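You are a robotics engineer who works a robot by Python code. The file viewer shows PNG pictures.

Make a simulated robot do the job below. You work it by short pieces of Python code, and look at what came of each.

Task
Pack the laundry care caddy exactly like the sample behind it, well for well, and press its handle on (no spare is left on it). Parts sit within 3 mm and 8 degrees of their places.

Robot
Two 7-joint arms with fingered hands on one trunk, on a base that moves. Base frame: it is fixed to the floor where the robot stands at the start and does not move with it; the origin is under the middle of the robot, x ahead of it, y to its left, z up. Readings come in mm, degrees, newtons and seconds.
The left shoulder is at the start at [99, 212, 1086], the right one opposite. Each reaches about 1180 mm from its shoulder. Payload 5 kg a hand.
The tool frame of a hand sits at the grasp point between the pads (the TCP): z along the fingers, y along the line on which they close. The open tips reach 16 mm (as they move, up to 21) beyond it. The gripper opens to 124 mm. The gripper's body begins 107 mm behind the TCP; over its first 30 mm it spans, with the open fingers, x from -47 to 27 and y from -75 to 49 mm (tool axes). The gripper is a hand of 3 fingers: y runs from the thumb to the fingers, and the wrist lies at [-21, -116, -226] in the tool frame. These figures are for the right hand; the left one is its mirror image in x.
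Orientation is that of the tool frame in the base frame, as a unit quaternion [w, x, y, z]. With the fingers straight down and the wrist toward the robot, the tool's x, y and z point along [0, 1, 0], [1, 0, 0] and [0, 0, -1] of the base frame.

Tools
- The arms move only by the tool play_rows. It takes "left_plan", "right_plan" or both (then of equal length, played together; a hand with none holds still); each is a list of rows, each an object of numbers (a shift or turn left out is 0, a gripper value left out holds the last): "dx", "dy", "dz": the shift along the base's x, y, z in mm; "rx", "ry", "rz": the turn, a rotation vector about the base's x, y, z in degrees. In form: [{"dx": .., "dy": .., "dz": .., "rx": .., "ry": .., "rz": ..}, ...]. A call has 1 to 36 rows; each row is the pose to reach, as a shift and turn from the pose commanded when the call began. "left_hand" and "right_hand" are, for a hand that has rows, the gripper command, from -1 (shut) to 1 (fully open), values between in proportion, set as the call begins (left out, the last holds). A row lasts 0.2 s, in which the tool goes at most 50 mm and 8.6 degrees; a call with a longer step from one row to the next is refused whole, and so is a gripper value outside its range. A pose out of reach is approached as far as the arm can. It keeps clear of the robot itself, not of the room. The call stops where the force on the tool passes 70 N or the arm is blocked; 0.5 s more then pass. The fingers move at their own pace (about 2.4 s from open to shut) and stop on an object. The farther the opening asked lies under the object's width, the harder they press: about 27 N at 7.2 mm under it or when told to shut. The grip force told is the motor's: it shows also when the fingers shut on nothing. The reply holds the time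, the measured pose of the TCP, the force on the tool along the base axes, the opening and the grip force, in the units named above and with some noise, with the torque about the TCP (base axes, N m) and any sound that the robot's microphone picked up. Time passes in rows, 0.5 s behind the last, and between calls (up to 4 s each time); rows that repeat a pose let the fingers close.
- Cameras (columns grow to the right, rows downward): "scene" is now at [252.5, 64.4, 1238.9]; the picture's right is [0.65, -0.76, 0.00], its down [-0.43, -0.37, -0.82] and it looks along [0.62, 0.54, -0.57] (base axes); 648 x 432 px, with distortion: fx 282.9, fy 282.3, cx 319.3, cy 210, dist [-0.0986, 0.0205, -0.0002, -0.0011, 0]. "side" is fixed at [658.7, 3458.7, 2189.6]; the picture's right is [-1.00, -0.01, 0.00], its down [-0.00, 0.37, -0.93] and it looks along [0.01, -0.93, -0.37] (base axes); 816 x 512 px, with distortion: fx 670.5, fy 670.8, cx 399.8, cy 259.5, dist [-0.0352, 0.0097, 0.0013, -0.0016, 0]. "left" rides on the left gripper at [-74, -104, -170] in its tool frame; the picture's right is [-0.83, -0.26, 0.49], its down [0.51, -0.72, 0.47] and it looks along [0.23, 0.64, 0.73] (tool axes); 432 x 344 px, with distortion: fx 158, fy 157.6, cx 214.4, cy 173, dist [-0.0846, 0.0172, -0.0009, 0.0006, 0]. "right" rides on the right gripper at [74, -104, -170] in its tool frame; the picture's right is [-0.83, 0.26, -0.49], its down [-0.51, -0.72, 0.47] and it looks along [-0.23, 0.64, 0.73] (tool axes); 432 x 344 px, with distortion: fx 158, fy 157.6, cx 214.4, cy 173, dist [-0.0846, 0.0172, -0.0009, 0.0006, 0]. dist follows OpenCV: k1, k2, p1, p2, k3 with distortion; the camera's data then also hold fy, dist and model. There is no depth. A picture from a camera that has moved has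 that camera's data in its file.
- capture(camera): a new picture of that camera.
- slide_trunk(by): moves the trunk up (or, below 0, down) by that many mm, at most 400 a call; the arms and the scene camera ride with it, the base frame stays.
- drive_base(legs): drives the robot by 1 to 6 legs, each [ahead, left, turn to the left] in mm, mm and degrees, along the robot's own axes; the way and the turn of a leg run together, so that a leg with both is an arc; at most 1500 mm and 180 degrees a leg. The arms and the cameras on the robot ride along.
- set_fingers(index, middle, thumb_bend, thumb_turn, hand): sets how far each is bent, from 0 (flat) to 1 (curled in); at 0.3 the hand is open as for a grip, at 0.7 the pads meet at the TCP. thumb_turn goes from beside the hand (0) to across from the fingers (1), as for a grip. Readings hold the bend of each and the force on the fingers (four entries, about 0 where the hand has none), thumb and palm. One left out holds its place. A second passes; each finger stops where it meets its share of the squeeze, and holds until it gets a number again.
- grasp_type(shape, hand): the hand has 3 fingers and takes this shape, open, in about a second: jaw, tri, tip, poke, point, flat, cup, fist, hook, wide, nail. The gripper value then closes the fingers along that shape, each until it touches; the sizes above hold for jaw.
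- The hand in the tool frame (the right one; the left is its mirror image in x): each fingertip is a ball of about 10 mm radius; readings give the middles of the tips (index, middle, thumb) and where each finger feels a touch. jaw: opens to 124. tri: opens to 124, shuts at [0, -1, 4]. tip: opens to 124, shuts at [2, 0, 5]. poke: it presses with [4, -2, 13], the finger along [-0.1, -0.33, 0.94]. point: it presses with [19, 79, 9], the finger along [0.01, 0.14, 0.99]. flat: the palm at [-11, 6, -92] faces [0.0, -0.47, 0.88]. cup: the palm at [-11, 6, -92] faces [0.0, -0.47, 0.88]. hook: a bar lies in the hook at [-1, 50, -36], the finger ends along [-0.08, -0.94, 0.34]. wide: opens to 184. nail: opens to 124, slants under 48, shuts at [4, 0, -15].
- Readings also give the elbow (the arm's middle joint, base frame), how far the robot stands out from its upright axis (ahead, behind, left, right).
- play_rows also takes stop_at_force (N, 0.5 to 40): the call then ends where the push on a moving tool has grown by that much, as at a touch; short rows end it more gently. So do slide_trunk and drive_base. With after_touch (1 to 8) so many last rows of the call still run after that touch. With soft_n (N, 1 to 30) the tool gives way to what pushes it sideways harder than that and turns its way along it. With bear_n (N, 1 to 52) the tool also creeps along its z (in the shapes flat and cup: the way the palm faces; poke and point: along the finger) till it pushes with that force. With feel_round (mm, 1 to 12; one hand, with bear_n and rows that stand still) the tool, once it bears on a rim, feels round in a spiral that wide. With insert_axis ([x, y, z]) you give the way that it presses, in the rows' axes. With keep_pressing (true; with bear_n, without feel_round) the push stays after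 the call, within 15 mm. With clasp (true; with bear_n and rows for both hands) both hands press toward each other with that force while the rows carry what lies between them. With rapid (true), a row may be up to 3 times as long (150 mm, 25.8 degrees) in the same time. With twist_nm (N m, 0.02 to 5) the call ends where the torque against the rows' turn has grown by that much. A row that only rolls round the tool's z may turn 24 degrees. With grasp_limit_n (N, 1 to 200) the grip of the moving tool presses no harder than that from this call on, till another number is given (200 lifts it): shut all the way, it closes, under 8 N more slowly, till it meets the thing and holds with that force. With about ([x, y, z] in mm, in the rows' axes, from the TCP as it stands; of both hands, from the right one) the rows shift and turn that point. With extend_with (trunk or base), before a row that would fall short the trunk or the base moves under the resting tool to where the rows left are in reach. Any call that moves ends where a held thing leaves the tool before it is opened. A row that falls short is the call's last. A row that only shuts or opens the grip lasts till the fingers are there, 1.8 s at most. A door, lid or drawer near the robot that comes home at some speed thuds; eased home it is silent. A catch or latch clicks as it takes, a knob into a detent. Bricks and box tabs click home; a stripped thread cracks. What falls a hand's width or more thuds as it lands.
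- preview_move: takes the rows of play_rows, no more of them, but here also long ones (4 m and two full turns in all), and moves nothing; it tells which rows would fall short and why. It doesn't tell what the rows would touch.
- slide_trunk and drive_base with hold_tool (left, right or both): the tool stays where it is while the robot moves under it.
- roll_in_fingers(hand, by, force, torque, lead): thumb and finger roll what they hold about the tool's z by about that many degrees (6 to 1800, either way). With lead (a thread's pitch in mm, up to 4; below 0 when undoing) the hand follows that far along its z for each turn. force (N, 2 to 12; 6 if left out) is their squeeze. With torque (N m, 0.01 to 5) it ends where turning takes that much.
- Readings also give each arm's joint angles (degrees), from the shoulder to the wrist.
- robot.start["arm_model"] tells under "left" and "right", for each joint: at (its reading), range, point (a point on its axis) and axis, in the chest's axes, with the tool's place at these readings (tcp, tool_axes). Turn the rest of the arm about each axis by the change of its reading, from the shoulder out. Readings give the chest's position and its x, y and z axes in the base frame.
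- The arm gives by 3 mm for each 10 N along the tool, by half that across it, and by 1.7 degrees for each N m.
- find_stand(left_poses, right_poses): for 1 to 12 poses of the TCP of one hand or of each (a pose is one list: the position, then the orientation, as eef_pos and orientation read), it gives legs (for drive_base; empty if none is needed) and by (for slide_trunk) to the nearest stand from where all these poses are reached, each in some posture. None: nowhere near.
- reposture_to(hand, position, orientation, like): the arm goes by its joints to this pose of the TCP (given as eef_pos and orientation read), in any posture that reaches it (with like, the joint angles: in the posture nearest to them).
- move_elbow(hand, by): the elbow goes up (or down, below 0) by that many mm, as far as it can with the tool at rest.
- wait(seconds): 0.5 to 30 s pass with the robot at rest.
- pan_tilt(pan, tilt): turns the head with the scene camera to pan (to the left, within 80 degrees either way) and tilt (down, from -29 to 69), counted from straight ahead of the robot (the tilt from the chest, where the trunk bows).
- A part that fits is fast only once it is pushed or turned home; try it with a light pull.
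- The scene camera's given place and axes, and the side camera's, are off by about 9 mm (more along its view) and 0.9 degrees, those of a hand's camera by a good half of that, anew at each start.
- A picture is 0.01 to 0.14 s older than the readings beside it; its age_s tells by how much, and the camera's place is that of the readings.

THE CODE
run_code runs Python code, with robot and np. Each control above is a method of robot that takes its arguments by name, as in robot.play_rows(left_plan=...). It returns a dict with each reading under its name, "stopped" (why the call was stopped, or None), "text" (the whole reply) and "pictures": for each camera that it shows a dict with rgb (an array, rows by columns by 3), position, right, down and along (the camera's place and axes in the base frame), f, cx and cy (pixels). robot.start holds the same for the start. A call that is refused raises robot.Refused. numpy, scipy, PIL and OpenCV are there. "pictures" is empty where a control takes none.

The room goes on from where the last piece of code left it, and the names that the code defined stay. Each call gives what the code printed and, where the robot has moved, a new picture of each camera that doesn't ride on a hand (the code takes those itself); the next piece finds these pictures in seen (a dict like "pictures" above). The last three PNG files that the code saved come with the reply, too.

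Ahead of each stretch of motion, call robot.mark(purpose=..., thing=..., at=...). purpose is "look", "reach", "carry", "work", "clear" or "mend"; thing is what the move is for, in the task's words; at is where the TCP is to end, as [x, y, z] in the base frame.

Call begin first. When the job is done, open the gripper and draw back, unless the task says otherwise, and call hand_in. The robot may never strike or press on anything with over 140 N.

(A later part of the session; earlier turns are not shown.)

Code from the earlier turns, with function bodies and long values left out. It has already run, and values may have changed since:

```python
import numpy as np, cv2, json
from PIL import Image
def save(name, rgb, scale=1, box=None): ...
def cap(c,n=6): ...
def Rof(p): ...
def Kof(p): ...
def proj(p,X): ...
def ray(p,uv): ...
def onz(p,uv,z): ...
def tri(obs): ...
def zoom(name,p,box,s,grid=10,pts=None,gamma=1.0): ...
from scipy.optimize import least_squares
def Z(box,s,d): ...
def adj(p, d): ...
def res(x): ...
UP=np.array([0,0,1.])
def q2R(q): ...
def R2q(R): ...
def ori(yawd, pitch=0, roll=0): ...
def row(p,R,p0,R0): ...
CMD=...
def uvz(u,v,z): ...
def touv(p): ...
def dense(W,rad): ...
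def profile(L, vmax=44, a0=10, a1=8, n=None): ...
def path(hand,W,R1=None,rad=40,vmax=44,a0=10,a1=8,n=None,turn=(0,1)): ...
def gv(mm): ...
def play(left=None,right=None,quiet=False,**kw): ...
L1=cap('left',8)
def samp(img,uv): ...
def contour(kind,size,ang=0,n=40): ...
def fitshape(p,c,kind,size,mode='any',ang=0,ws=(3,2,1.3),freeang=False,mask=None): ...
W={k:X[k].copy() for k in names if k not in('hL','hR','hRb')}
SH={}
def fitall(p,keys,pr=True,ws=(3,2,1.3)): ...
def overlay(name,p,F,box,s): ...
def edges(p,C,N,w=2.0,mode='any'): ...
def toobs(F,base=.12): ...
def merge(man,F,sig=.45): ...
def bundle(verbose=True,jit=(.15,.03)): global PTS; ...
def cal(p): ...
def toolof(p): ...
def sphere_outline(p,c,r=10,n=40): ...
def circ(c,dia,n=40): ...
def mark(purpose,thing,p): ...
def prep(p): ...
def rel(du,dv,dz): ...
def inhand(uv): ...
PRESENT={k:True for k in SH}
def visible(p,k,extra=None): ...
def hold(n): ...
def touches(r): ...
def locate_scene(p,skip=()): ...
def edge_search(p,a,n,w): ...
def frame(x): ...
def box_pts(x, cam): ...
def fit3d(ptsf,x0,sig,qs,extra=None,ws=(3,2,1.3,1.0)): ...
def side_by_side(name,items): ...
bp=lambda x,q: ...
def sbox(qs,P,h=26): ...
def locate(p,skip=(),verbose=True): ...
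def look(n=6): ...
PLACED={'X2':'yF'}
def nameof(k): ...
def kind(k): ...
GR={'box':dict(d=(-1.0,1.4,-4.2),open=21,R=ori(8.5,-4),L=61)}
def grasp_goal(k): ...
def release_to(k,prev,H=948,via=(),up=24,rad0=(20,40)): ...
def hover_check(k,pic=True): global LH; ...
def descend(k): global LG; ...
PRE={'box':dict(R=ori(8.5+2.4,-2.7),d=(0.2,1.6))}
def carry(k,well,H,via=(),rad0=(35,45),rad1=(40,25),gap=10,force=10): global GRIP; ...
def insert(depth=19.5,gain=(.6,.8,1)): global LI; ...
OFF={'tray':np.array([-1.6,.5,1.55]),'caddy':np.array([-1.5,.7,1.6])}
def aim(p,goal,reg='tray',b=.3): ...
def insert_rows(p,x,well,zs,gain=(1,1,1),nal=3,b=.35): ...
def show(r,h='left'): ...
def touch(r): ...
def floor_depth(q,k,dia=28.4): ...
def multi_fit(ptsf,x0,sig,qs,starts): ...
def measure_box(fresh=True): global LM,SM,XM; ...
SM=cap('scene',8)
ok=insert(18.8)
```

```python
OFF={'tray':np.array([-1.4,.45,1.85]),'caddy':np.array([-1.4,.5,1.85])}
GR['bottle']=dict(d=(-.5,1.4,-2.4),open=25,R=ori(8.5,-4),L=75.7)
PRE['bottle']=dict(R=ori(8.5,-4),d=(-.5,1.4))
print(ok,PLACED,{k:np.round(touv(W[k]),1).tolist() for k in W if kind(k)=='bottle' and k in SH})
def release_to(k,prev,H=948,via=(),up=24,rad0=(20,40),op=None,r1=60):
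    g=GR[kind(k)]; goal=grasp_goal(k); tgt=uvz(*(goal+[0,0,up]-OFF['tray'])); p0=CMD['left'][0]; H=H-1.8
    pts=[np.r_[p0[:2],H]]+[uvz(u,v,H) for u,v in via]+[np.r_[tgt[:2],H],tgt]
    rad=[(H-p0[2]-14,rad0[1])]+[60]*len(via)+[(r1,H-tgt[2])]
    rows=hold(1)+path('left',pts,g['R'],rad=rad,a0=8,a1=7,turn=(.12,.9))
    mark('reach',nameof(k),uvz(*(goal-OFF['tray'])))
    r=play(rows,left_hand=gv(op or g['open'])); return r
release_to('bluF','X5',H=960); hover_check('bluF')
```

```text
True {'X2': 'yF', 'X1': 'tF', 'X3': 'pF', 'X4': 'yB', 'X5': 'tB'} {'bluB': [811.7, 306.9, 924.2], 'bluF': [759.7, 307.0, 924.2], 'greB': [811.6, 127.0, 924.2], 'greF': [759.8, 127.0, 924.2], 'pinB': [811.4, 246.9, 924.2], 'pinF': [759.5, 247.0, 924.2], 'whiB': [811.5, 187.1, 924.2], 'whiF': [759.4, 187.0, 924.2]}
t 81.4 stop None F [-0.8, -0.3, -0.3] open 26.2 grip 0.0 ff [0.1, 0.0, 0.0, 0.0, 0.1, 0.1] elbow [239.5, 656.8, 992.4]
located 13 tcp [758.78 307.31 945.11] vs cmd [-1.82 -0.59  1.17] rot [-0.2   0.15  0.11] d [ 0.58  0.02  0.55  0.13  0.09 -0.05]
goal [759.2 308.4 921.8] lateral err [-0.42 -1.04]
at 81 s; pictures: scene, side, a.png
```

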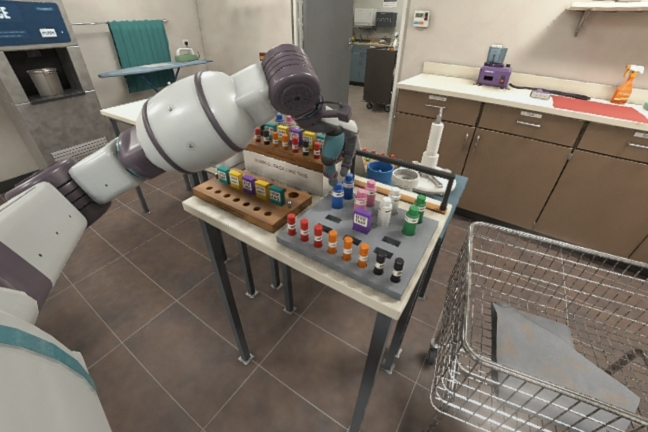

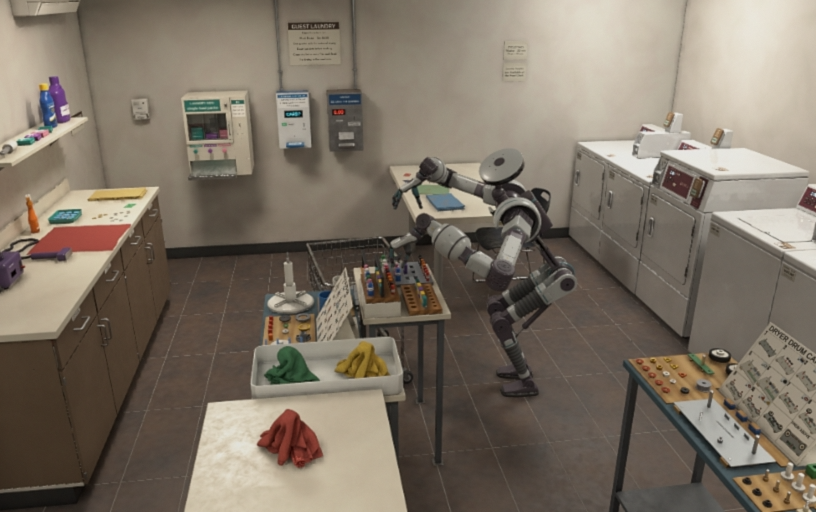

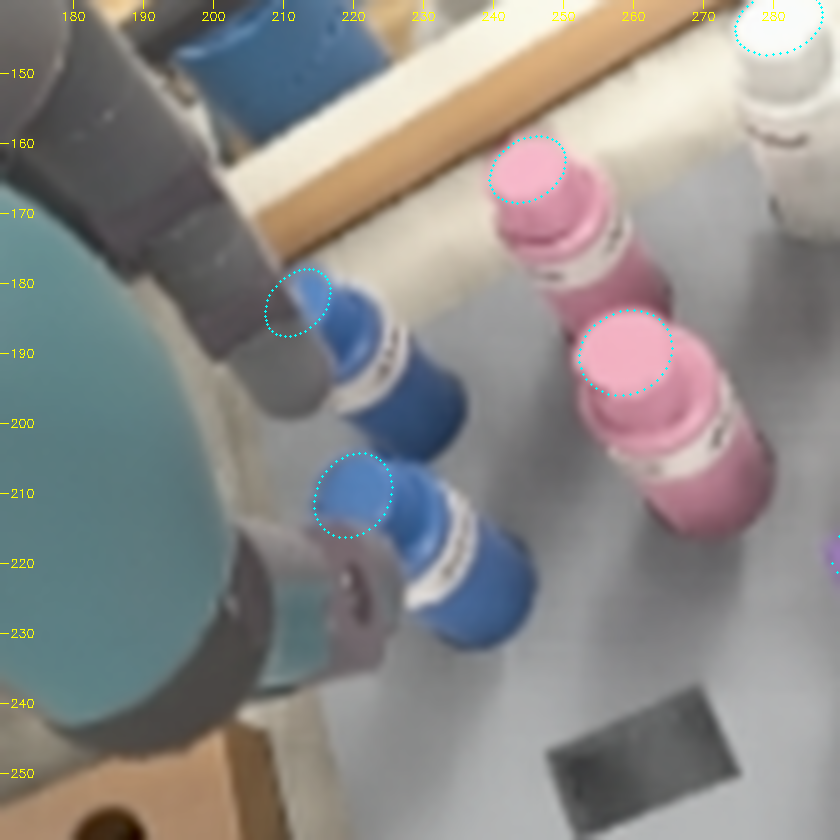

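```python
def aim(p,goal,reg='tray',b=.25):
    meas=touv(p['tcp']-CMD['left'][0]); return uvz(*(np.array(goal)-((1-b)*OFF[reg]+b*meas)))
if descend('bluF'):
    r=play(hold(1),left_hand=-1,grasp_limit_n=10); touch(r)
    LC=look(); q=locate(LC,skip=('bluF',))
    g=W['bluF']; pts=lambda q: proj(q,np.concatenate([circ(g,18),circ(g-65.3*UP,27)]))
    side_by_side('a.png',[(LG['q'],(195,182,250,236),11,pts(LG['q'])),(q,(195,182,250,236),11,pts(q))])
```

```text
t 83.0 stop None F [-0.5, -0.8, 0.2] open 26.2 grip 0.0 ff [0.0, 0.0, 0.0, 0.1, 0.0, 0.0] elbow [235.2, 661.6, 984.4]
located 12 tcp [759.61 307.76 921.91] vs cmd [-1.09 -0.4   1.8 ] rot [-0.16  0.01  0.14] d [-1.23 -0.88  1.28 -0.01  0.13 -0.05]
grasp err [ 0.41 -0.59  0.12]
t 84.5 stop None F [0.2, -0.7, -0.3] open 17.0 grip 9.7 ff [7.8, 0.0, 0.1, 0.0, 8.0, 0.0] elbow [235.2, 661.6, 984.4]
   touch [[-1.3, 8.8, 4.1], [0.9, -10.3, 3.2]] tips [-3.3, 14.2, 4.8] [-0.3, -18.8, 2.4]
located 12 tcp [759.39 307.52 921.57] vs cmd [-1.31 -0.64  1.46] rot [-0.2   0.06  0.11] d [-1.11 -0.81  1.26  0.02  0.08 -0.06]
at 84 s; pictures: scene, side, a.png
```

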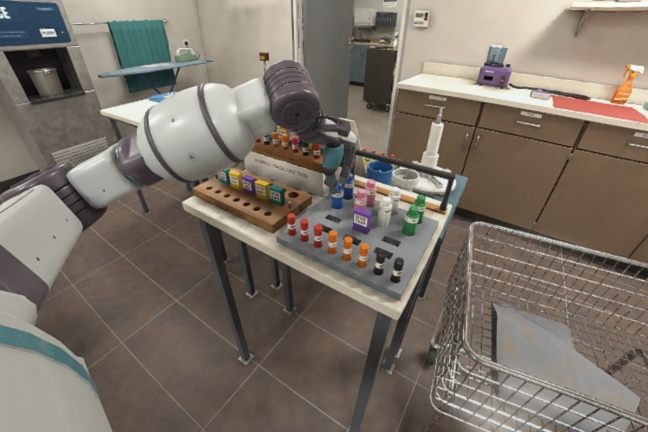

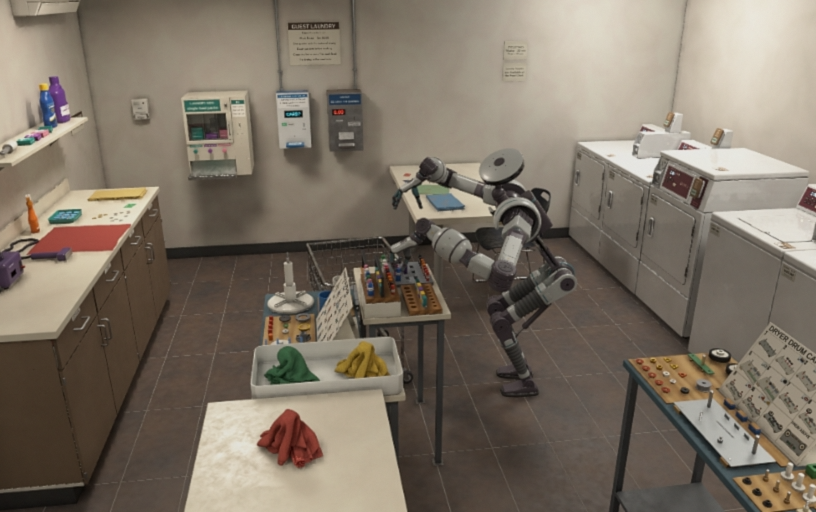

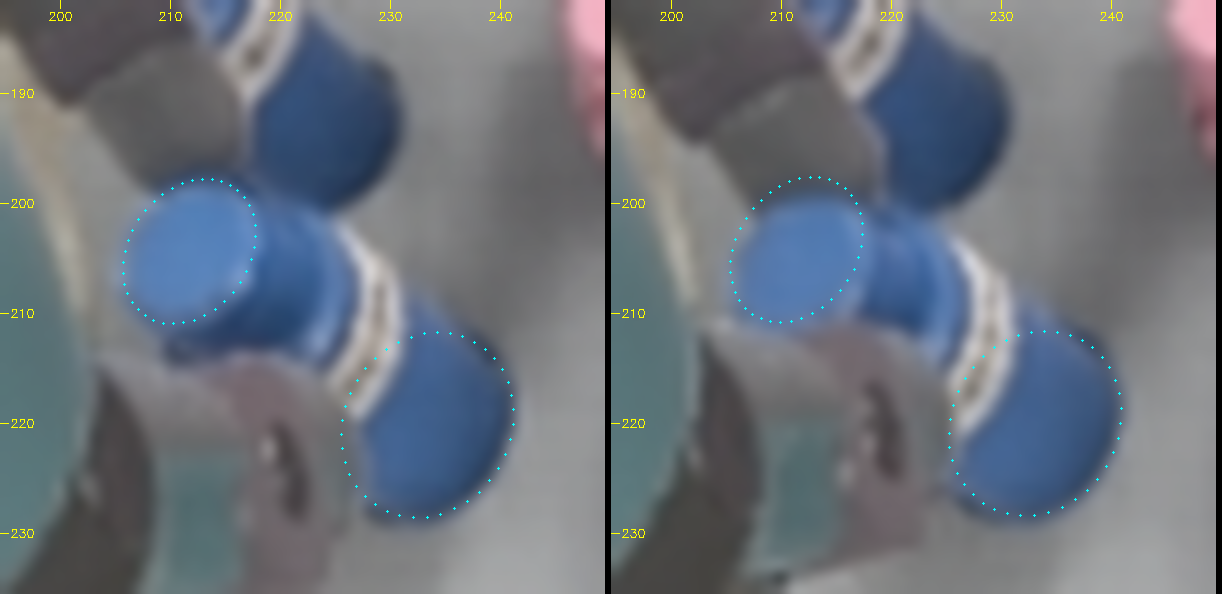

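```python
def carry(k,well,H,via=(),rad0=(35,45),rad1=(40,25),gap=10,force=10,close=True,rv=60):
    global GRIP
    g=GR[kind(k)]; pre=PRE[kind(k)]; w=touv(W[well]); p0=CMD['left'][0]
    GRIP=dict(k=k,well=well,top=W[k][2]-LG['tcp'][2]); foot=g['L']-GRIP['top']
    goal=np.array([w[0]+pre['d'][0],w[1]+pre['d'][1],w[2]+gap+foot]); tgt=uvz(*(goal-OFF['caddy'])); H=H-1.8
    pts=[np.r_[p0[:2],H]]+[uvz(u,v,H) for u,v in via]+[np.r_[tgt[:2],H],tgt]
    rows=hold(1 if close else 0)+path('left',pts,pre['R'],rad=[rad0]+[rv]*len(via)+[rad1],a0=7,a1=6,turn=(.15,.85))
    mark('carry',nameof(k),tgt-uvz(0,0,gap+19))
    PRESENT[k]=False
    r=play(rows,left_hand=-1,grasp_limit_n=force) if close else play(rows)
    touch(r); return r
def cyl_pts(x,q,dims):
    # dims: body radius, body height, cap radius, length
    rb,hb,rc,L=dims; F=frame(np.r_[x[:3],x[3],x[4],0]); B=uvz(*x[:3]); ax=F[:,2]
    d=q['position']-B; dh=d-(d@ax)*ax; D=np.linalg.norm(dh); e1=dh/D; e2=np.cross(ax,e1); P=[];T=[]
    rad=lambda a: np.cos(a)*e1+np.sin(a)*e2
    a0=np.arccos(rb/D)
    left=q['cam']=='left'
    for s,(h0,h1,n) in (((1,(3,hb*.8,12)),(-1,(2,hb*.2,4))) if left else ((1,(3,hb*.9,8)),(-1,(3,hb*.7,8)))):
        for h in np.linspace(h0,h1,n): P.append(B+rb*rad(s*a0)+h*ax); T.append(ax)
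    for a in np.linspace(-1.15,1.25,16 if left else 6): P.append(B+rb*rad(a)); T.append(np.cross(ax,rad(a)))
    if left:
        for a in np.linspace(1.9,4.4,12): P.append(B+L*ax+(rc-.4)*rad(a)); T.append(np.cross(ax,rad(a)))
    return np.array(P),np.array(T)
DIMS={'bottle':[13.5,58,9.25,75.7]}
def measure_cyl(fresh=True):
    global LM,XM,SM
    well=GRIP['well']; kd=kind(GRIP['k']); dims=DIMS[kd]
    if fresh: LM=look(8); locate(LM,skip=(well,)); SM=cap('scene',8); locate_scene(SM,skip=(well,))
    q=LM['q']; s=SM['q']; t=touv(LM['tcp']); L=dims[3]; zf=t[2]+GRIP['top']-L; pre=PRE[kd]['d']
    f=lambda x,q: cyl_pts(np.r_[x[:2],zf,x[2:4]],q,dims)
    sc,x,sd,rms=multi_fit(f,[t[0]-pre[0],t[1]-pre[1],0,0],[3,3,2.5,2.5],[q],[(0,0),(1.3,0),(-1.3,0),(0,1.3),(0,-1.3)])
    XM=np.r_[x[:2],zf,x[2:4],0,L]
    print('foot - well',np.round(XM[:3]-touv(W[well]),2),'tilt',np.round(XM[3:6],2),'score',round(sc,2),'rms',round(rms,2))
    side_by_side('a.png',[(q,(195,182,255,238),12,proj(q,f(x,q)[0])),(s,sbox(s,uvz(*XM[:3])+22*UP),14,proj(s,f(x,s)[0]))])
carry('bluF','B1',972,via=[(738,420)],rad0=(30,45),rad1=(70,22),close=False,rv=80); measure_cyl()
```

```text
t 87.9 stop None F [1.3, 0.1, -1.1] open 17.0 grip 10.2 ff [7.7, 0.1, 0.2, 0.0, 7.8, 0.1] elbow [59.0, 682.8, 1183.7]
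   touch [[-0.7, 8.6, 3.8], [-0.2, -10.0, 4.3]] tips [-3.3, 14.2, 4.8] [-0.3, -18.8, 2.4]
located 12 tcp [731.94 627.83 949.58] vs cmd [-1.32  0.91  1.21] rot [-0.02 -0.43 -0.04] d [-0.57  1.15  1.73 -0.    0.1  -0.01]
foot - well [-4.49 -2.87  9.36] tilt [-4.62  1.9   0.  ] score 0.82 rms 0.88
at 88 s; pictures: scene, side, a.png
```

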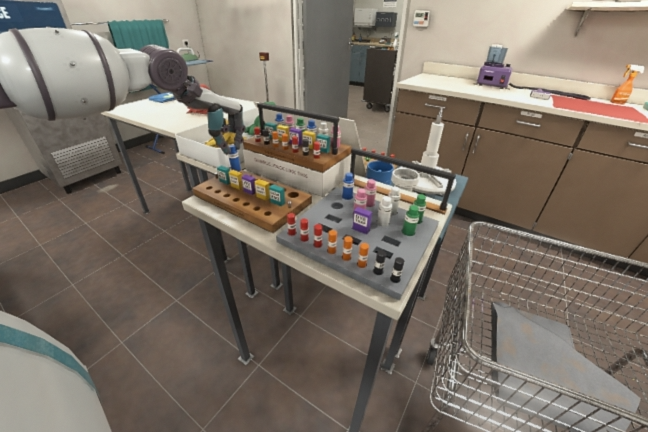

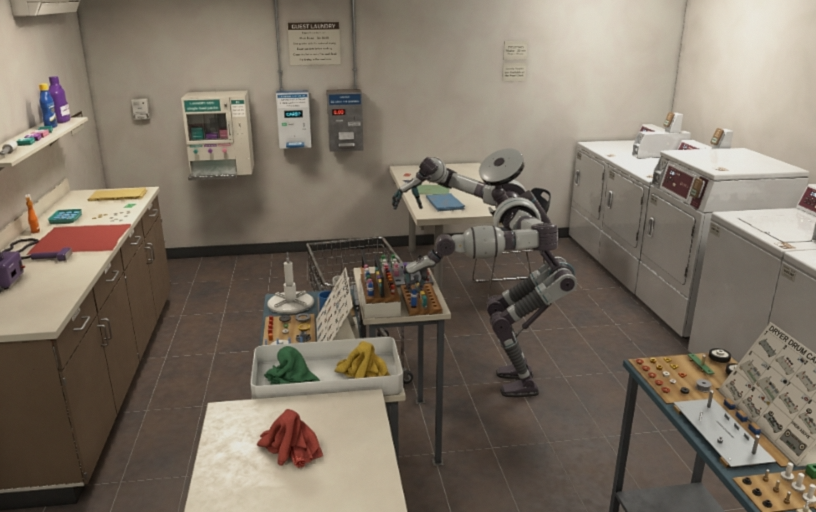

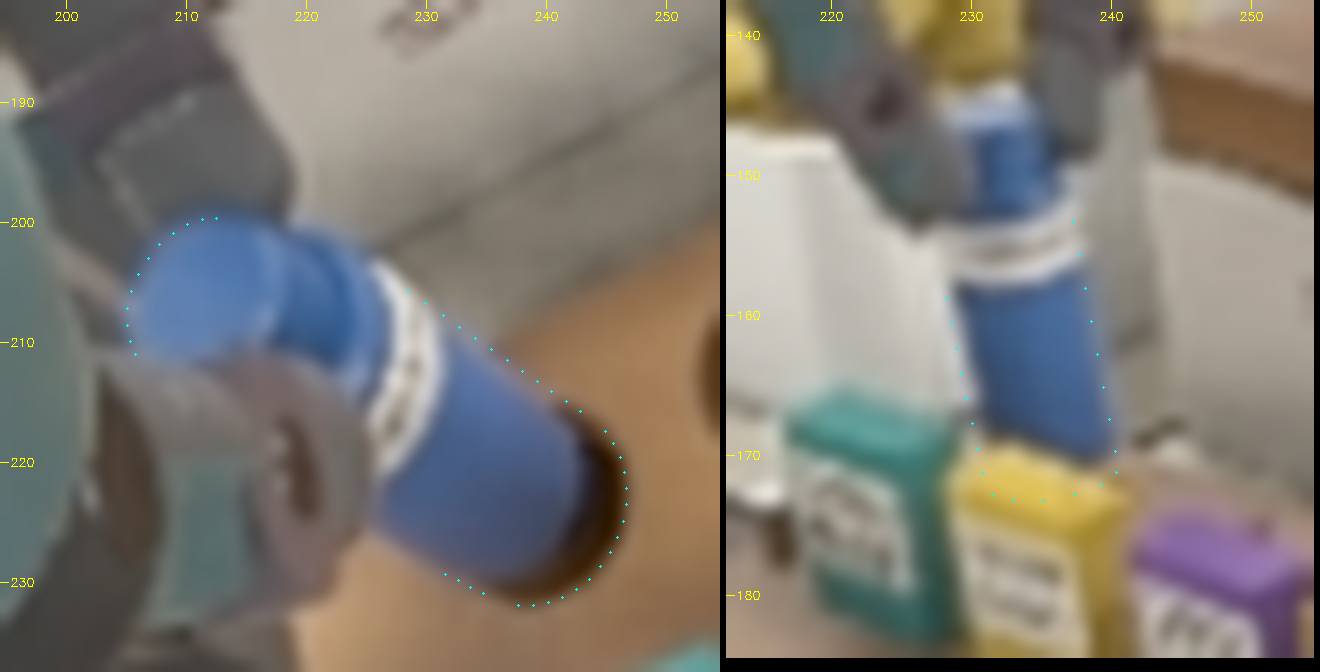

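```python
def edge_col(p,a,n,w,c0):
    img=prep(p); s=np.arange(-w,w+.01,.1); uv=a[:,None]+n[:,None]*s[None,:,None]
    g=samp(img,uv+n[:,None]*.4)-samp(img,uv-n[:,None]*.4); m=np.linalg.norm(g,axis=-1)
    ci=np.clip(samp(img,uv-n[:,None]*1.2),1,255); co=np.clip(samp(img,uv+n[:,None]*1.2),1,255)
    def dist(c):
        h=np.linalg.norm((c+12)/(c+12).sum(-1,keepdims=True)-(c0+12)/(c0+12).sum(),axis=-1)/.09
        b=np.log((c.sum(-1)+30)/(c0.sum()+30))/.55
        return np.sqrt(h*h+b*b)
    di,do=dist(ci),dist(co); wt=np.exp(-.5*(di/1.3)**2)*np.clip((do-di)/.6+.3,0,1)
    loc=np.zeros_like(m,bool); loc[:,1:-1]=(m[:,1:-1]>=m[:,:-2])&(m[:,1:-1]>m[:,2:])
    sc=np.minimum(m,45)*wt*loc*np.exp(-.5*(s/(w*1.2))**2); i=sc.argmax(1); ar=np.arange(len(i))
    return a+n*s[i][:,None],(np.minimum(m,45)*wt*loc)[ar,i]
def fit_cyl(q,x0,zf,dims,sig=(3,3,2.5,2.5)):
    f=lambda x: cyl_pts(np.r_[x[:2],zf,x[2:4]],q,dims)
    B=uvz(x0[0],x0[1],zf); d=q['position']-B; d[2]=0; d/=np.linalg.norm(d); e2=np.cross(UP,d)
    S=[B+dims[0]*(np.cos(a)*d+np.sin(a)*e2)+h*UP for a in np.linspace(-.3,.8,5) for h in np.linspace(10,22,4)]
    c0=np.median(samp(prep(q),proj(q,S)),0); ct=np.median(samp(prep(q),proj(q,circ(B+dims[3]*UP,dims[2]))),0)
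    best=None
    for st in [(0,0),(1.3,0),(-1.3,0),(0,1.3),(0,-1.3)]:
        x=np.array(x0,float); x[:2]+=st
        for w in (2.2,1.6,1.2,1.0,1.0):
            P,T=f(x); a=proj(q,P); t=proj(q,P+T*.2)-a; t/=np.linalg.norm(t,axis=1,keepdims=True); n=np.c_[t[:,1],-t[:,0]]
            n*=np.sign(((a-a.mean(0))*n).sum(1))[:,None]
            e,m=edge_col(q,a,n,w,c0); e[-12:],m[-12:]=edge_col(q,a[-12:],n[-12:],w,ct); wt=np.clip(m/14,0,1)
            res=lambda y: np.r_[((proj(q,f(y)[0])-e)*n).sum(1)*wt/.25,(y-x0)/np.array(sig)]
            so=least_squares(res,x,loss='soft_l1'); x=so.x
        er=((proj(q,f(x)[0])-e)*n).sum(1); sc=np.mean(wt*(np.abs(er)<.4))
        if best is None or sc>best[0]+1e-3: best=(sc,x,wt,er,np.sqrt(np.diag(np.linalg.inv(so.jac.T@so.jac))))
    return best
def measure_cyl(fresh=True):
    global LM,XM,SM
    well=GRIP['well']; kd=kind(GRIP['k']); dims=DIMS[kd]
    if fresh: LM=look(8); locate(LM,skip=(well,)); SM=cap('scene',8); locate_scene(SM,skip=(well,))
    q=LM['q']; s=SM['q']; t=touv(LM['tcp']); L=dims[3]; zf=t[2]+GRIP['top']-L; pre=PRE[kd]['d']
    f=lambda x,q: cyl_pts(np.r_[x[:2],zf,x[2:4]],q,dims)
    sc,x,wt,er,sd=fit_cyl(q,np.array([t[0]-pre[0],t[1]-pre[1],0,0]),zf,dims)
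    XM=np.r_[x[:2],zf,x[2:4],0,L]
    print('foot - well',np.round(XM[:3]-touv(W[well]),2),'tilt',np.round(XM[3:5],2),'score',round(sc,2),'sd',np.round(sd,2))
    print('  er',' '.join('%.1f'%e if w>.4 else '.' for e,w in zip(er,wt)))
    side_by_side('a.png',[(q,(195,182,255,238),12,proj(q,f(x,q)[0])),(s,sbox(s,uvz(*XM[:3])+22*UP),14,proj(s,f(x,s)[0]))])
measure_cyl(False)
```

```text
foot - well [1.43 2.3  9.36] tilt [-0.28 -3.1 ] score 0.75 sd [0.17 0.15 0.22 0.21]
  er 0.4 -0.3 -0.3 -0.4 -0.3 0.8 0.5 . . . . . 0.0 0.0 0.0 0.1 -0.5 0.5 0.2 -0.1 -0.1 -0.2 -0.2 0.1 0.0 0.0 0.1 -0.0 0.1 -0.1 0.1 0.4 -0.1 0.0 0.1 -0.2 0.0 0.0 0.3 0.3 -0.6 -0.4 0.0 0.0
at 88 s; pictures: a.png
```

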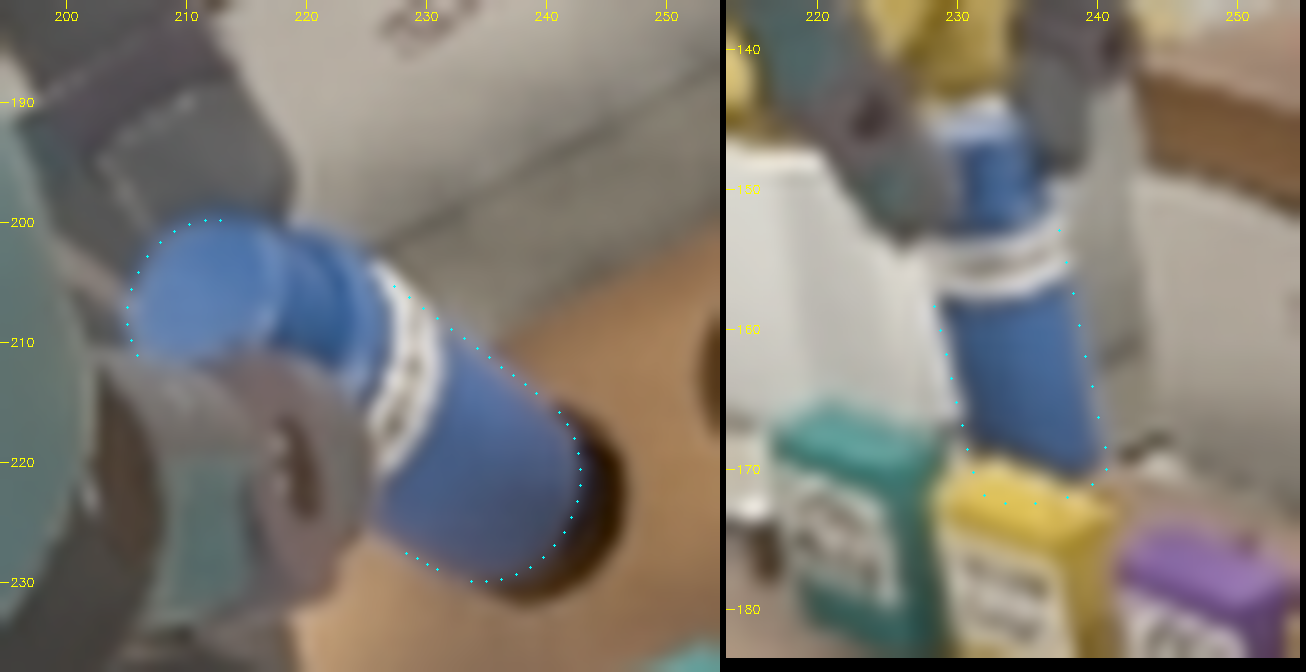

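```python
def arc(q,B,ax,r,h,a0,a1,n):
    d=q['position']-B; dh=d-(d@ax)*ax; e1=dh/np.linalg.norm(dh); e2=np.cross(ax,e1); A=np.linspace(a0,a1,n)
    R_=np.cos(A)[:,None]*e1+np.sin(A)[:,None]*e2
    return B+r*R_+h*ax,np.cross(ax,R_)
def profile_h(q,B,ax,r,hs,a0=-.3,a1=.9):
    return np.array([samp(prep(q),proj(q,arc(q,B,ax,r,h,a0,a1,15)[0])).mean(0) for h in hs])
import matplotlib; matplotlib.use('Agg')
```

```text
Traceback (most recent call last):
  File "code41", line 8, in <module>
    import matplotlib; matplotlib.use('Agg')
    ^^^^^^^^^^^^^^^^^
ModuleNotFoundError: No module named 'matplotlib'
at 88 s; pictures: none, as the robot has not moved
```

```python
def band(q,B,ax,r,hs):
    pr=profile_h(q,B,ax,r,hs); v=pr.min(1); g=np.gradient(v,hs); return hs[g.argmax()],hs[g.argmin()]
hs=np.arange(30,60,.1)
for nm,p,keys in (('LG',LG,['bluF','pinF','greF']),('LH',LH,['bluF','pinF','greF']),('L1',L1,['bluF','pinF','greF','greB'])):
    q=p['q'] if nm!='L1' else locate(L1,verbose=False)
    print(nm,[(k,np.round(band(q,W[k]-75.7*UP,UP,13.6,hs),1)) for k in keys])
F=frame(XM); print('held',band(LM['q'],uvz(*XM[:3]),F[:,2],13.6,hs))
# fit the same model on the standing bottle (foot ring taken at the tray's top) for the cap's bias
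def cap_edge(q,B,ax,L,rc):
    P,T=arc(q,B,ax,rc,L,1.9,4.4,12); a=proj(q,P); t=proj(q,P+T*.2)-a; t/=np.linalg.norm(t,axis=1,keepdims=True); n=np.c_[t[:,1],-t[:,0]]
    n*=np.sign(((a-proj(q,B+L*ax))*n).sum(1))[:,None]; ct=np.median(samp(prep(q),proj(q,circ(B+L*ax,rc))),0)
    e,m=edge_col(q,a,n,1.5,ct); return np.round(((e-a)*n).sum(1),1),np.round(m)
print(cap_edge(LG['q'],W['bluF']-75.7*UP,UP,75.7,8.85)); print(cap_edge(LH['q'],W['bluF']-75.7*UP,UP,75.7,8.85)); print(cap_edge(LM['q'],uvz(*XM[:3]),F[:,2],75.7,8.85))
a=LC['rgb'][182:238,195:255]; b=LM['rgb'][182:238,195:255]
im=np.concatenate([cv2.resize(x,None,fx=11,fy=11,interpolation=cv2.INTER_LANCZOS4) for x in (a,b)],1); Image.fromarray((255*(im/255.)**.7).astype(np.uint8)).save('a.png')
```

```text
LG [('bluF', array([46.1, 57.8])), ('pinF', array([45.9, 57.4])), ('greF', array([45.3, 56.7]))]
LH [('bluF', array([45.8, 58.2])), ('pinF', array([45.5, 57.7])), ('greF', array([45.3, 56.8]))]
L1 [('bluF', array([45.8, 58.4])), ('pinF', array([45.4, 57.6])), ('greF', array([45.1, 57.1])), ('greB', array([46. , 57.5]))]
held (np.float64(44.60000000000021), np.float64(56.300000000000374))
(array([-0.4, -0.4, -0.3, -0.1,  0.3, -0.3, -0.1,  0. , -0.1, -0.3,  0. , -0.5]), array([42., 45., 44., 44., 35., 25., 20., 19., 18., 21., 17., 17.]))
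(array([ 0.5, -0.2,  0. ,  0.2,  0.1,  0.1,  0.2,  0.2,  0. ,  0.2,  0.1, -0.2]), array([26., 18., 23., 26., 33., 32., 26., 23., 23., 27., 19.,  8.]))
(array([ 0.1,  0. , -0.1,  0.2,  0. , -0.1, -0.3, -0.4,  0.6,  0.4, -0.1, -0.1]), array([28., 30., 35., 35., 27., 33., 39., 25., 24., 35., 33., 14.]))
at 88 s; pictures: a.png
```

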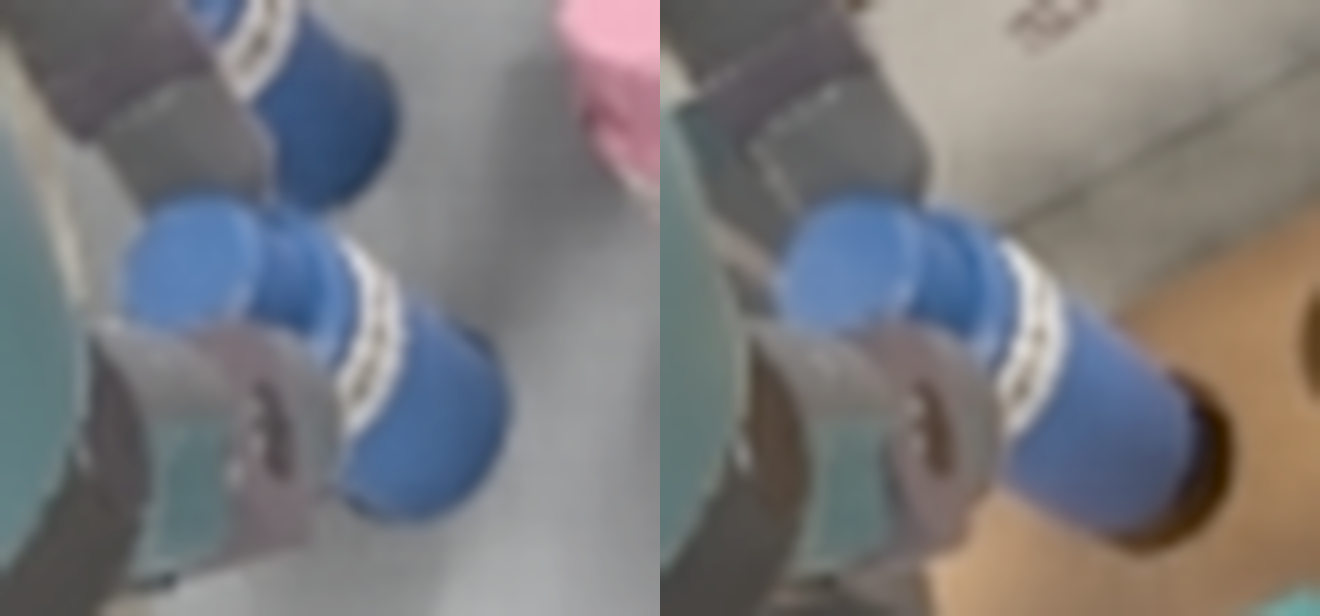

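```python
def cyl_pts(x,q,dims):
    rb,hb,rc,L,rho,rhot=dims; F=frame(np.r_[x[:3],x[3],x[4],0]); B=uvz(*x[:3]); ax=F[:,2]
    d=q['position']-B; dh=d-(d@ax)*ax; D=np.linalg.norm(dh); e1=dh/D; e2=np.cross(ax,e1); P=[];T=[]
    rad=lambda a: np.cos(a)*e1+np.sin(a)*e2
    a0=np.arccos(rb/D); left=q['cam']=='left'
    def torus(C,r,ro,a,sg):
        c=C+(r-ro)*rad(a); v=q['position']-c; n=(v@ax)*rad(a)-(v@rad(a))*ax; n/=np.linalg.norm(n); return c+ro*n
    for s,(h0,h1,n) in (((1,(4,hb*.72,12)),(-1,(3,hb*.25,4))) if left else ((1,(3,hb*.9,8)),(-1,(3,hb*.7,8)))):
        for h in np.linspace(h0,h1,n): P.append(B+rb*rad(s*a0)+h*ax); T.append(ax)
    for a in np.linspace(-1.15,1.25,16 if left else 6): P.append(torus(B+rho*ax,rb,rho,a,1)); T.append(np.cross(ax,rad(a)))
    if left:
        for a in np.linspace(1.9,4.4,12): P.append(torus(B+(L-rhot)*ax,rc,rhot,a,-1)); T.append(np.cross(ax,rad(a)))
    return np.array(P),np.array(T)
DIMS={'bottle':[13.5,58,9.4,75.7,3.0,1.5]}
measure_cyl(False); F=frame(XM); print('held band',band(LM['q'],uvz(*XM[:3]),F[:,2],13.6,hs))
if np.abs(XM[:2]-touv(W['B1'])[:2]-[.45,1.6]).max()<.55: ok=insert(18.8,gain=(.8,.8,0))
```

```text
foot - well [0.43 1.51 9.36] tilt [-0.92 -2.18] score 0.77 sd [0.18 0.16 0.26 0.22]
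  er 0.6 -0.1 -0.3 -0.3 -0.3 -0.3 0.8 0.5 . . . . 0.1 0.1 0.1 0.2 -0.4 0.5 0.1 -0.1 -0.2 -0.2 -0.2 0.0 0.0 0.0 0.1 0.0 0.1 -0.1 0.2 0.5 0.1 0.0 0.1 -0.2 -0.1 -0.0 0.3 0.3 -0.6 -0.3 0.2 0.2
held band (np.float64(45.100000000000215), np.float64(56.300000000000374))
t 90.2 stop None F [0.3, -0.4, 0.0] open 17.0 grip 10.1 ff [7.9, 0.0, 0.0, 0.0, 7.8, 0.0] elbow [67.6, 680.7, 1175.4]
   touch [[-0.8, 7.7, 4.3], [-0.1, -10.0, 3.8]] tips [-3.3, 14.2, 4.8] [-0.3, -18.8, 2.4]
located 11 tcp [734.58 625.29 922.12] vs cmd [-0.54  0.55  2.32] rot [-0.11 -0.6  -0.06] d [-0.73  0.16 -0.35 -0.06  0.06 -0.01]
top now 924.39 on tray 924.19
at 90 s; pictures: scene, side, a.png, b.png
```

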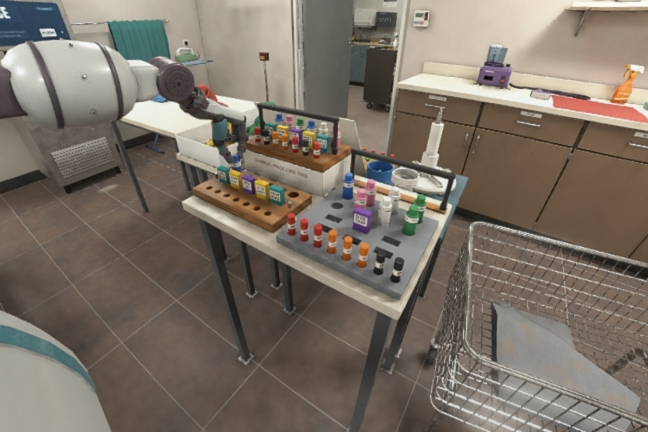

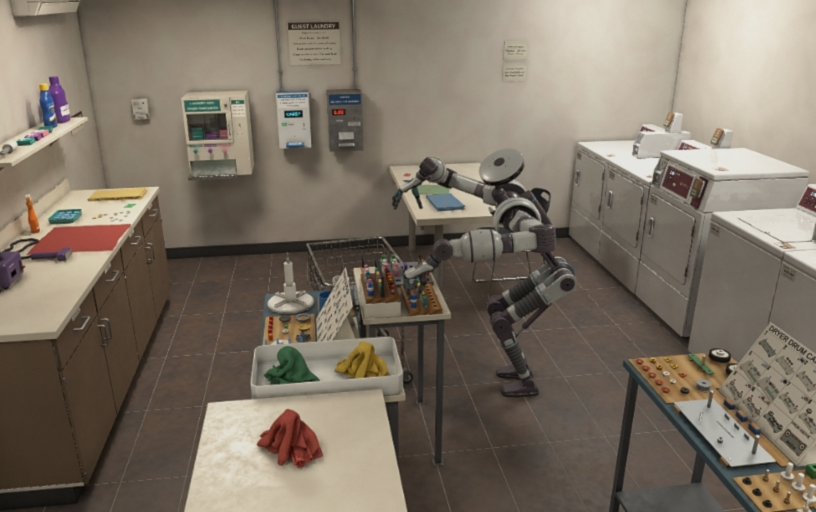

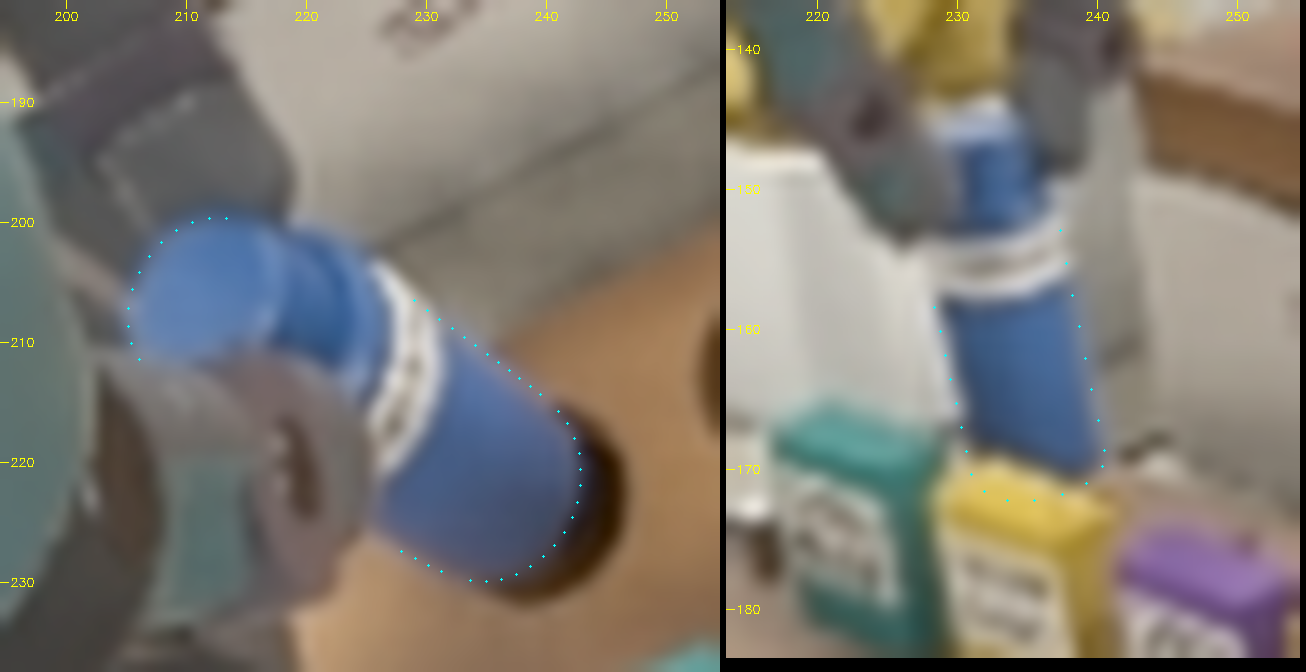

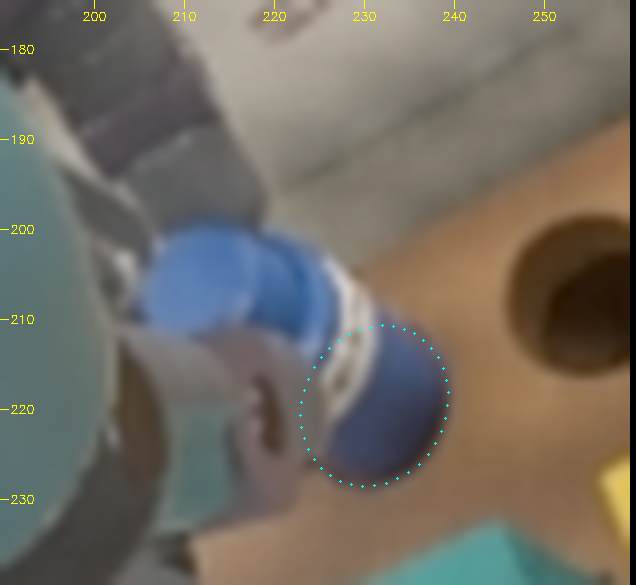

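```python
GR['bottle']['d']=(.7,1.0,-2.4); PRE['bottle']=dict(R=ori(8.5,-3.8),d=(.6,.8))
release_to('pinF','B1',H=962,via=[(738,420)]); hover_check('pinF',False)
if descend('pinF'):
    carry('pinF','B2',972,via=[(738,420)],rad0=(30,45),rad1=(70,22),rv=80); measure_cyl()
```

```text
t 94.5 stop None F [0.7, 0.9, -0.4] open 26.9 grip 0.0 ff [0.0, 0.1, 0.0, 0.1, 0.0, 0.1] elbow [294.6, 630.0, 959.4]
located 9 tcp [761.45 247.5  945.82] vs cmd [-0.17 -0.02  1.87] rot [-0.03  0.04 -0.01] d [ 0.72 -0.69  0.3   0.08  0.08  0.07]
goal [760.2 248.  921.8] lateral err [ 1.23 -0.47]
t 96.1 stop None F [0.6, -0.3, -0.6] open 26.9 grip 0.1 ff [0.0, 0.0, 0.0, 0.0, 0.0, 0.1] elbow [285.2, 632.9, 952.4]
located 10 tcp [760.59 247.45 920.96] vs cmd [-0.71 -0.19  1.03] rot [-0.06  0.12 -0.04] d [ 0.22 -0.61  0.99  0.06  0.06  0.07]
grasp err [ 0.38 -0.52 -0.83]
t 100.4 stop None F [0.6, 1.0, -0.3] open 14.9 grip 9.7 ff [8.5, 0.0, 0.0, 0.0, 8.5, 0.0] elbow [61.1, 681.0, 1182.9]
   touch [[-0.7, 8.5, 4.9], [-0.8, -10.1, 4.7]] tips [-2.3, 15.8, 5.2] [0.6, -18.7, 2.7]
located 13 tcp [733.69 586.87 949.44] vs cmd [-0.8   1.54  2.01] rot [ 0.   -0.19 -0.08] d [-1.21 -0.45  0.93 -0.01  0.13 -0.03]
foot - well [-0.11  1.13 10.16] tilt [-0.72 -0.55] score 0.93 sd [0.17 0.14 0.25 0.22]
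  er -0.0 -0.0 -0.0 -0.1 -0.0 -0.1 -0.2 -0.2 -0.2 . . . -0.1 -0.3 -0.2 -0.1 -0.2 -0.4 0.2 0.3 0.1 0.1 0.0 0.1 0.0 0.0 -0.2 -0.2 -0.1 -0.0 -0.0 0.3 0.0 0.1 0.0 -0.1 0.1 0.3 0.2 -0.1 -0.4 -0.4 -0.1 0.4
at 100 s; pictures: scene, side, a.png
```

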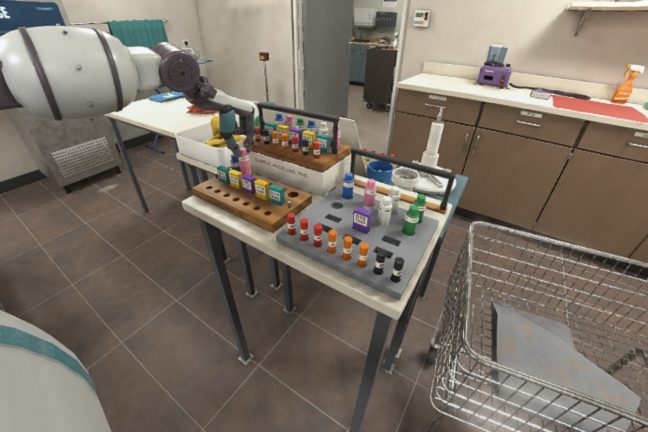

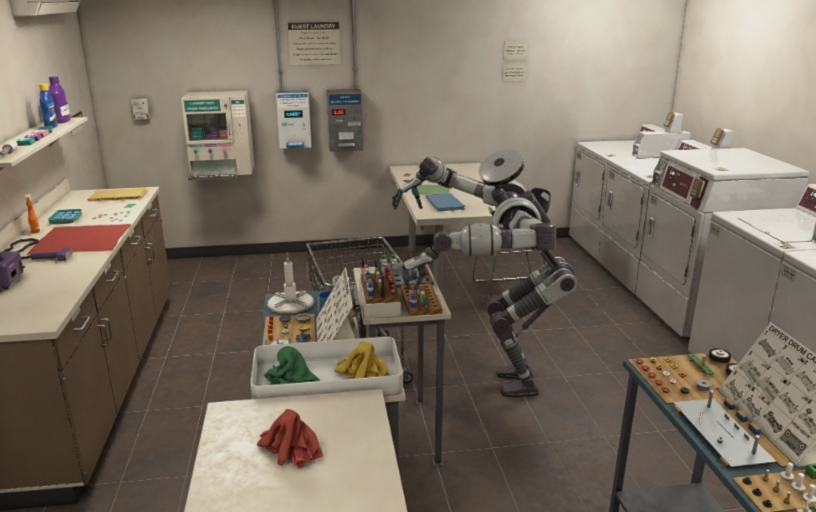

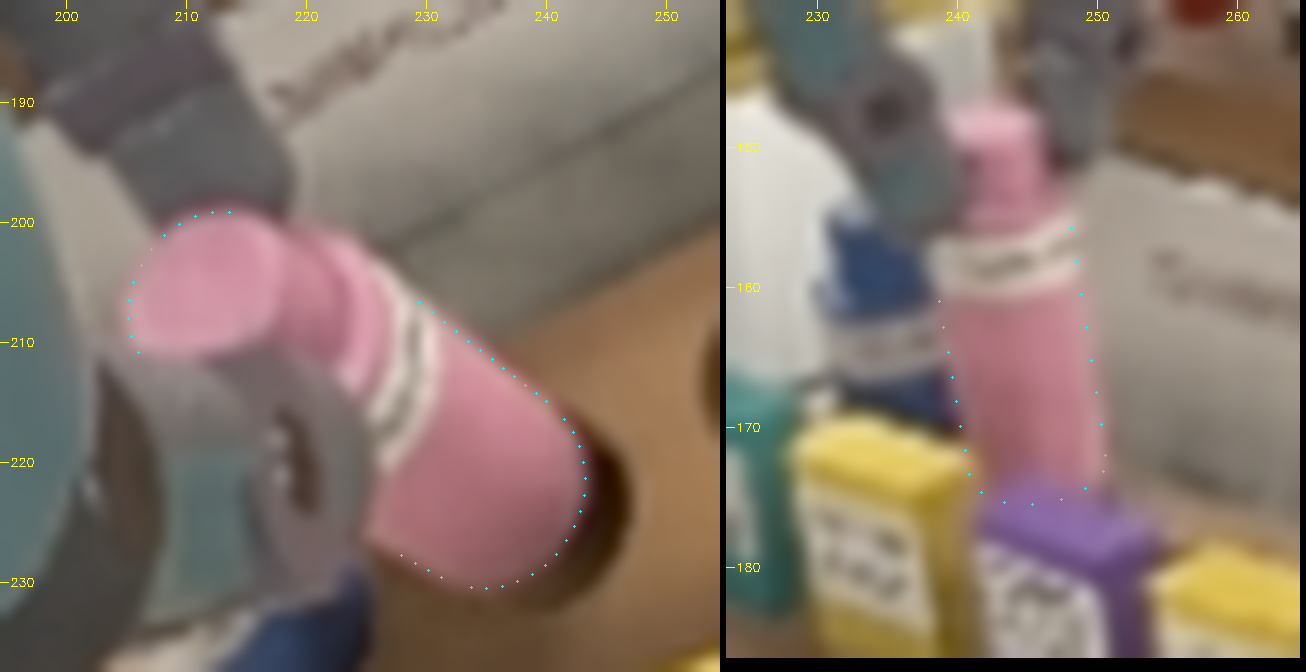

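```python
OFF={'tray':np.array([-1.0,0.,1.5]),'caddy':np.array([-1.0,.6,2.0])}; ROFF=np.array([-.05,-.25,-.05])
if insert(18.8,gain=(.8,.8,0)):
    release_to('greF','B2',H=962,via=[(738,420)]); hover_check('greF',False)
    if descend('greF'):
        carry('greF','B3',1014,via=[(742,330)],rad0=(45,40),rad1=(105,50),rv=80); measure_cyl()
```

```text
t 102.6 stop None F [-0.5, 0.4, 2.0] open 14.9 grip 10.2 ff [8.5, 0.0, 0.0, 0.0, 9.1, 0.0] elbow [69.3, 683.9, 1179.1]
   touch [[-1.1, 8.2, 4.3], [0.1, -9.6, 3.8]] tips [-2.3, 15.8, 5.2] [0.6, -18.7, 2.7]
located 11 tcp [735.11 583.91 921.39] vs cmd [-0.17 -0.17  2.92] rot [-0.14 -0.41 -0.06] d [-0.07  0.35  0.72 -0.02  0.11  0.  ]
top now 924.62 on tray 924.19
t 107.4 stop None F [-0.1, -0.1, -0.4] open 25.9 grip 0.0 ff [0.0, 0.0, 0.0, 0.1, 0.0, 0.0] elbow [393.6, 556.6, 930.0]
located 5 tcp [759.07 127.8  947.47] vs cmd [-2.4  -0.22  3.18] rot [-0.26 -0.03  0.13] d [ 0.02 -0.26 -0.11  0.05  0.08  0.04]
goal [760.5 128.  921.8] lateral err [-1.4  -0.22]
t 108.9 stop None F [-1.2, 0.1, 0.0] open 25.9 grip 0.1 ff [0.1, 0.0, 0.1, 0.0, 0.1, 0.0] elbow [380.3, 559.0, 916.9]
located 5 tcp [760.68 127.81 921.54] vs cmd [-1.15 -0.28  1.66] rot [-0.3   0.    0.06] d [-0.21 -0.47  0.12  0.05  0.06  0.07]
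grasp err [ 0.2  -0.22 -0.26]
t 113.9 stop None F [0.4, -0.7, -0.2] open 12.5 grip 9.9 ff [9.2, 0.1, 0.0, 0.1, 9.4, 0.0] elbow [75.8, 683.9, 1168.2]
   touch [[-1.4, 7.6, 5.2], [0.1, -10.8, 3.4]] tips [-2.4, 13.9, 4.8] [0.4, -20.4, 3.3]
located 12 tcp [733.06 544.09 949.16] vs cmd [-1.01  0.06  1.31] rot [-0.06 -0.32 -0.04] d [-0.74  1.19  1.01 -0.06  0.18 -0.09]
foot - well [-1.97 -0.41  9.31] tilt [-0.25 -0.56] score 0.78 sd [0.19 0.15 0.26 0.25]
  er 0.2 -0.1 -0.1 -0.1 -0.1 -0.1 -0.2 -0.2 -0.3 . . . 0.0 0.0 -0.1 -0.2 0.0 0.0 -0.1 0.4 . . -0.5 -0.3 -0.0 -0.0 0.1 0.1 0.1 0.1 0.1 0.1 -0.1 0.2 0.2 0.1 -0.3 -0.4 0.0 0.1 0.2 -0.1 -0.6 .
at 114 s; pictures: scene, side, b.png, a.png
```

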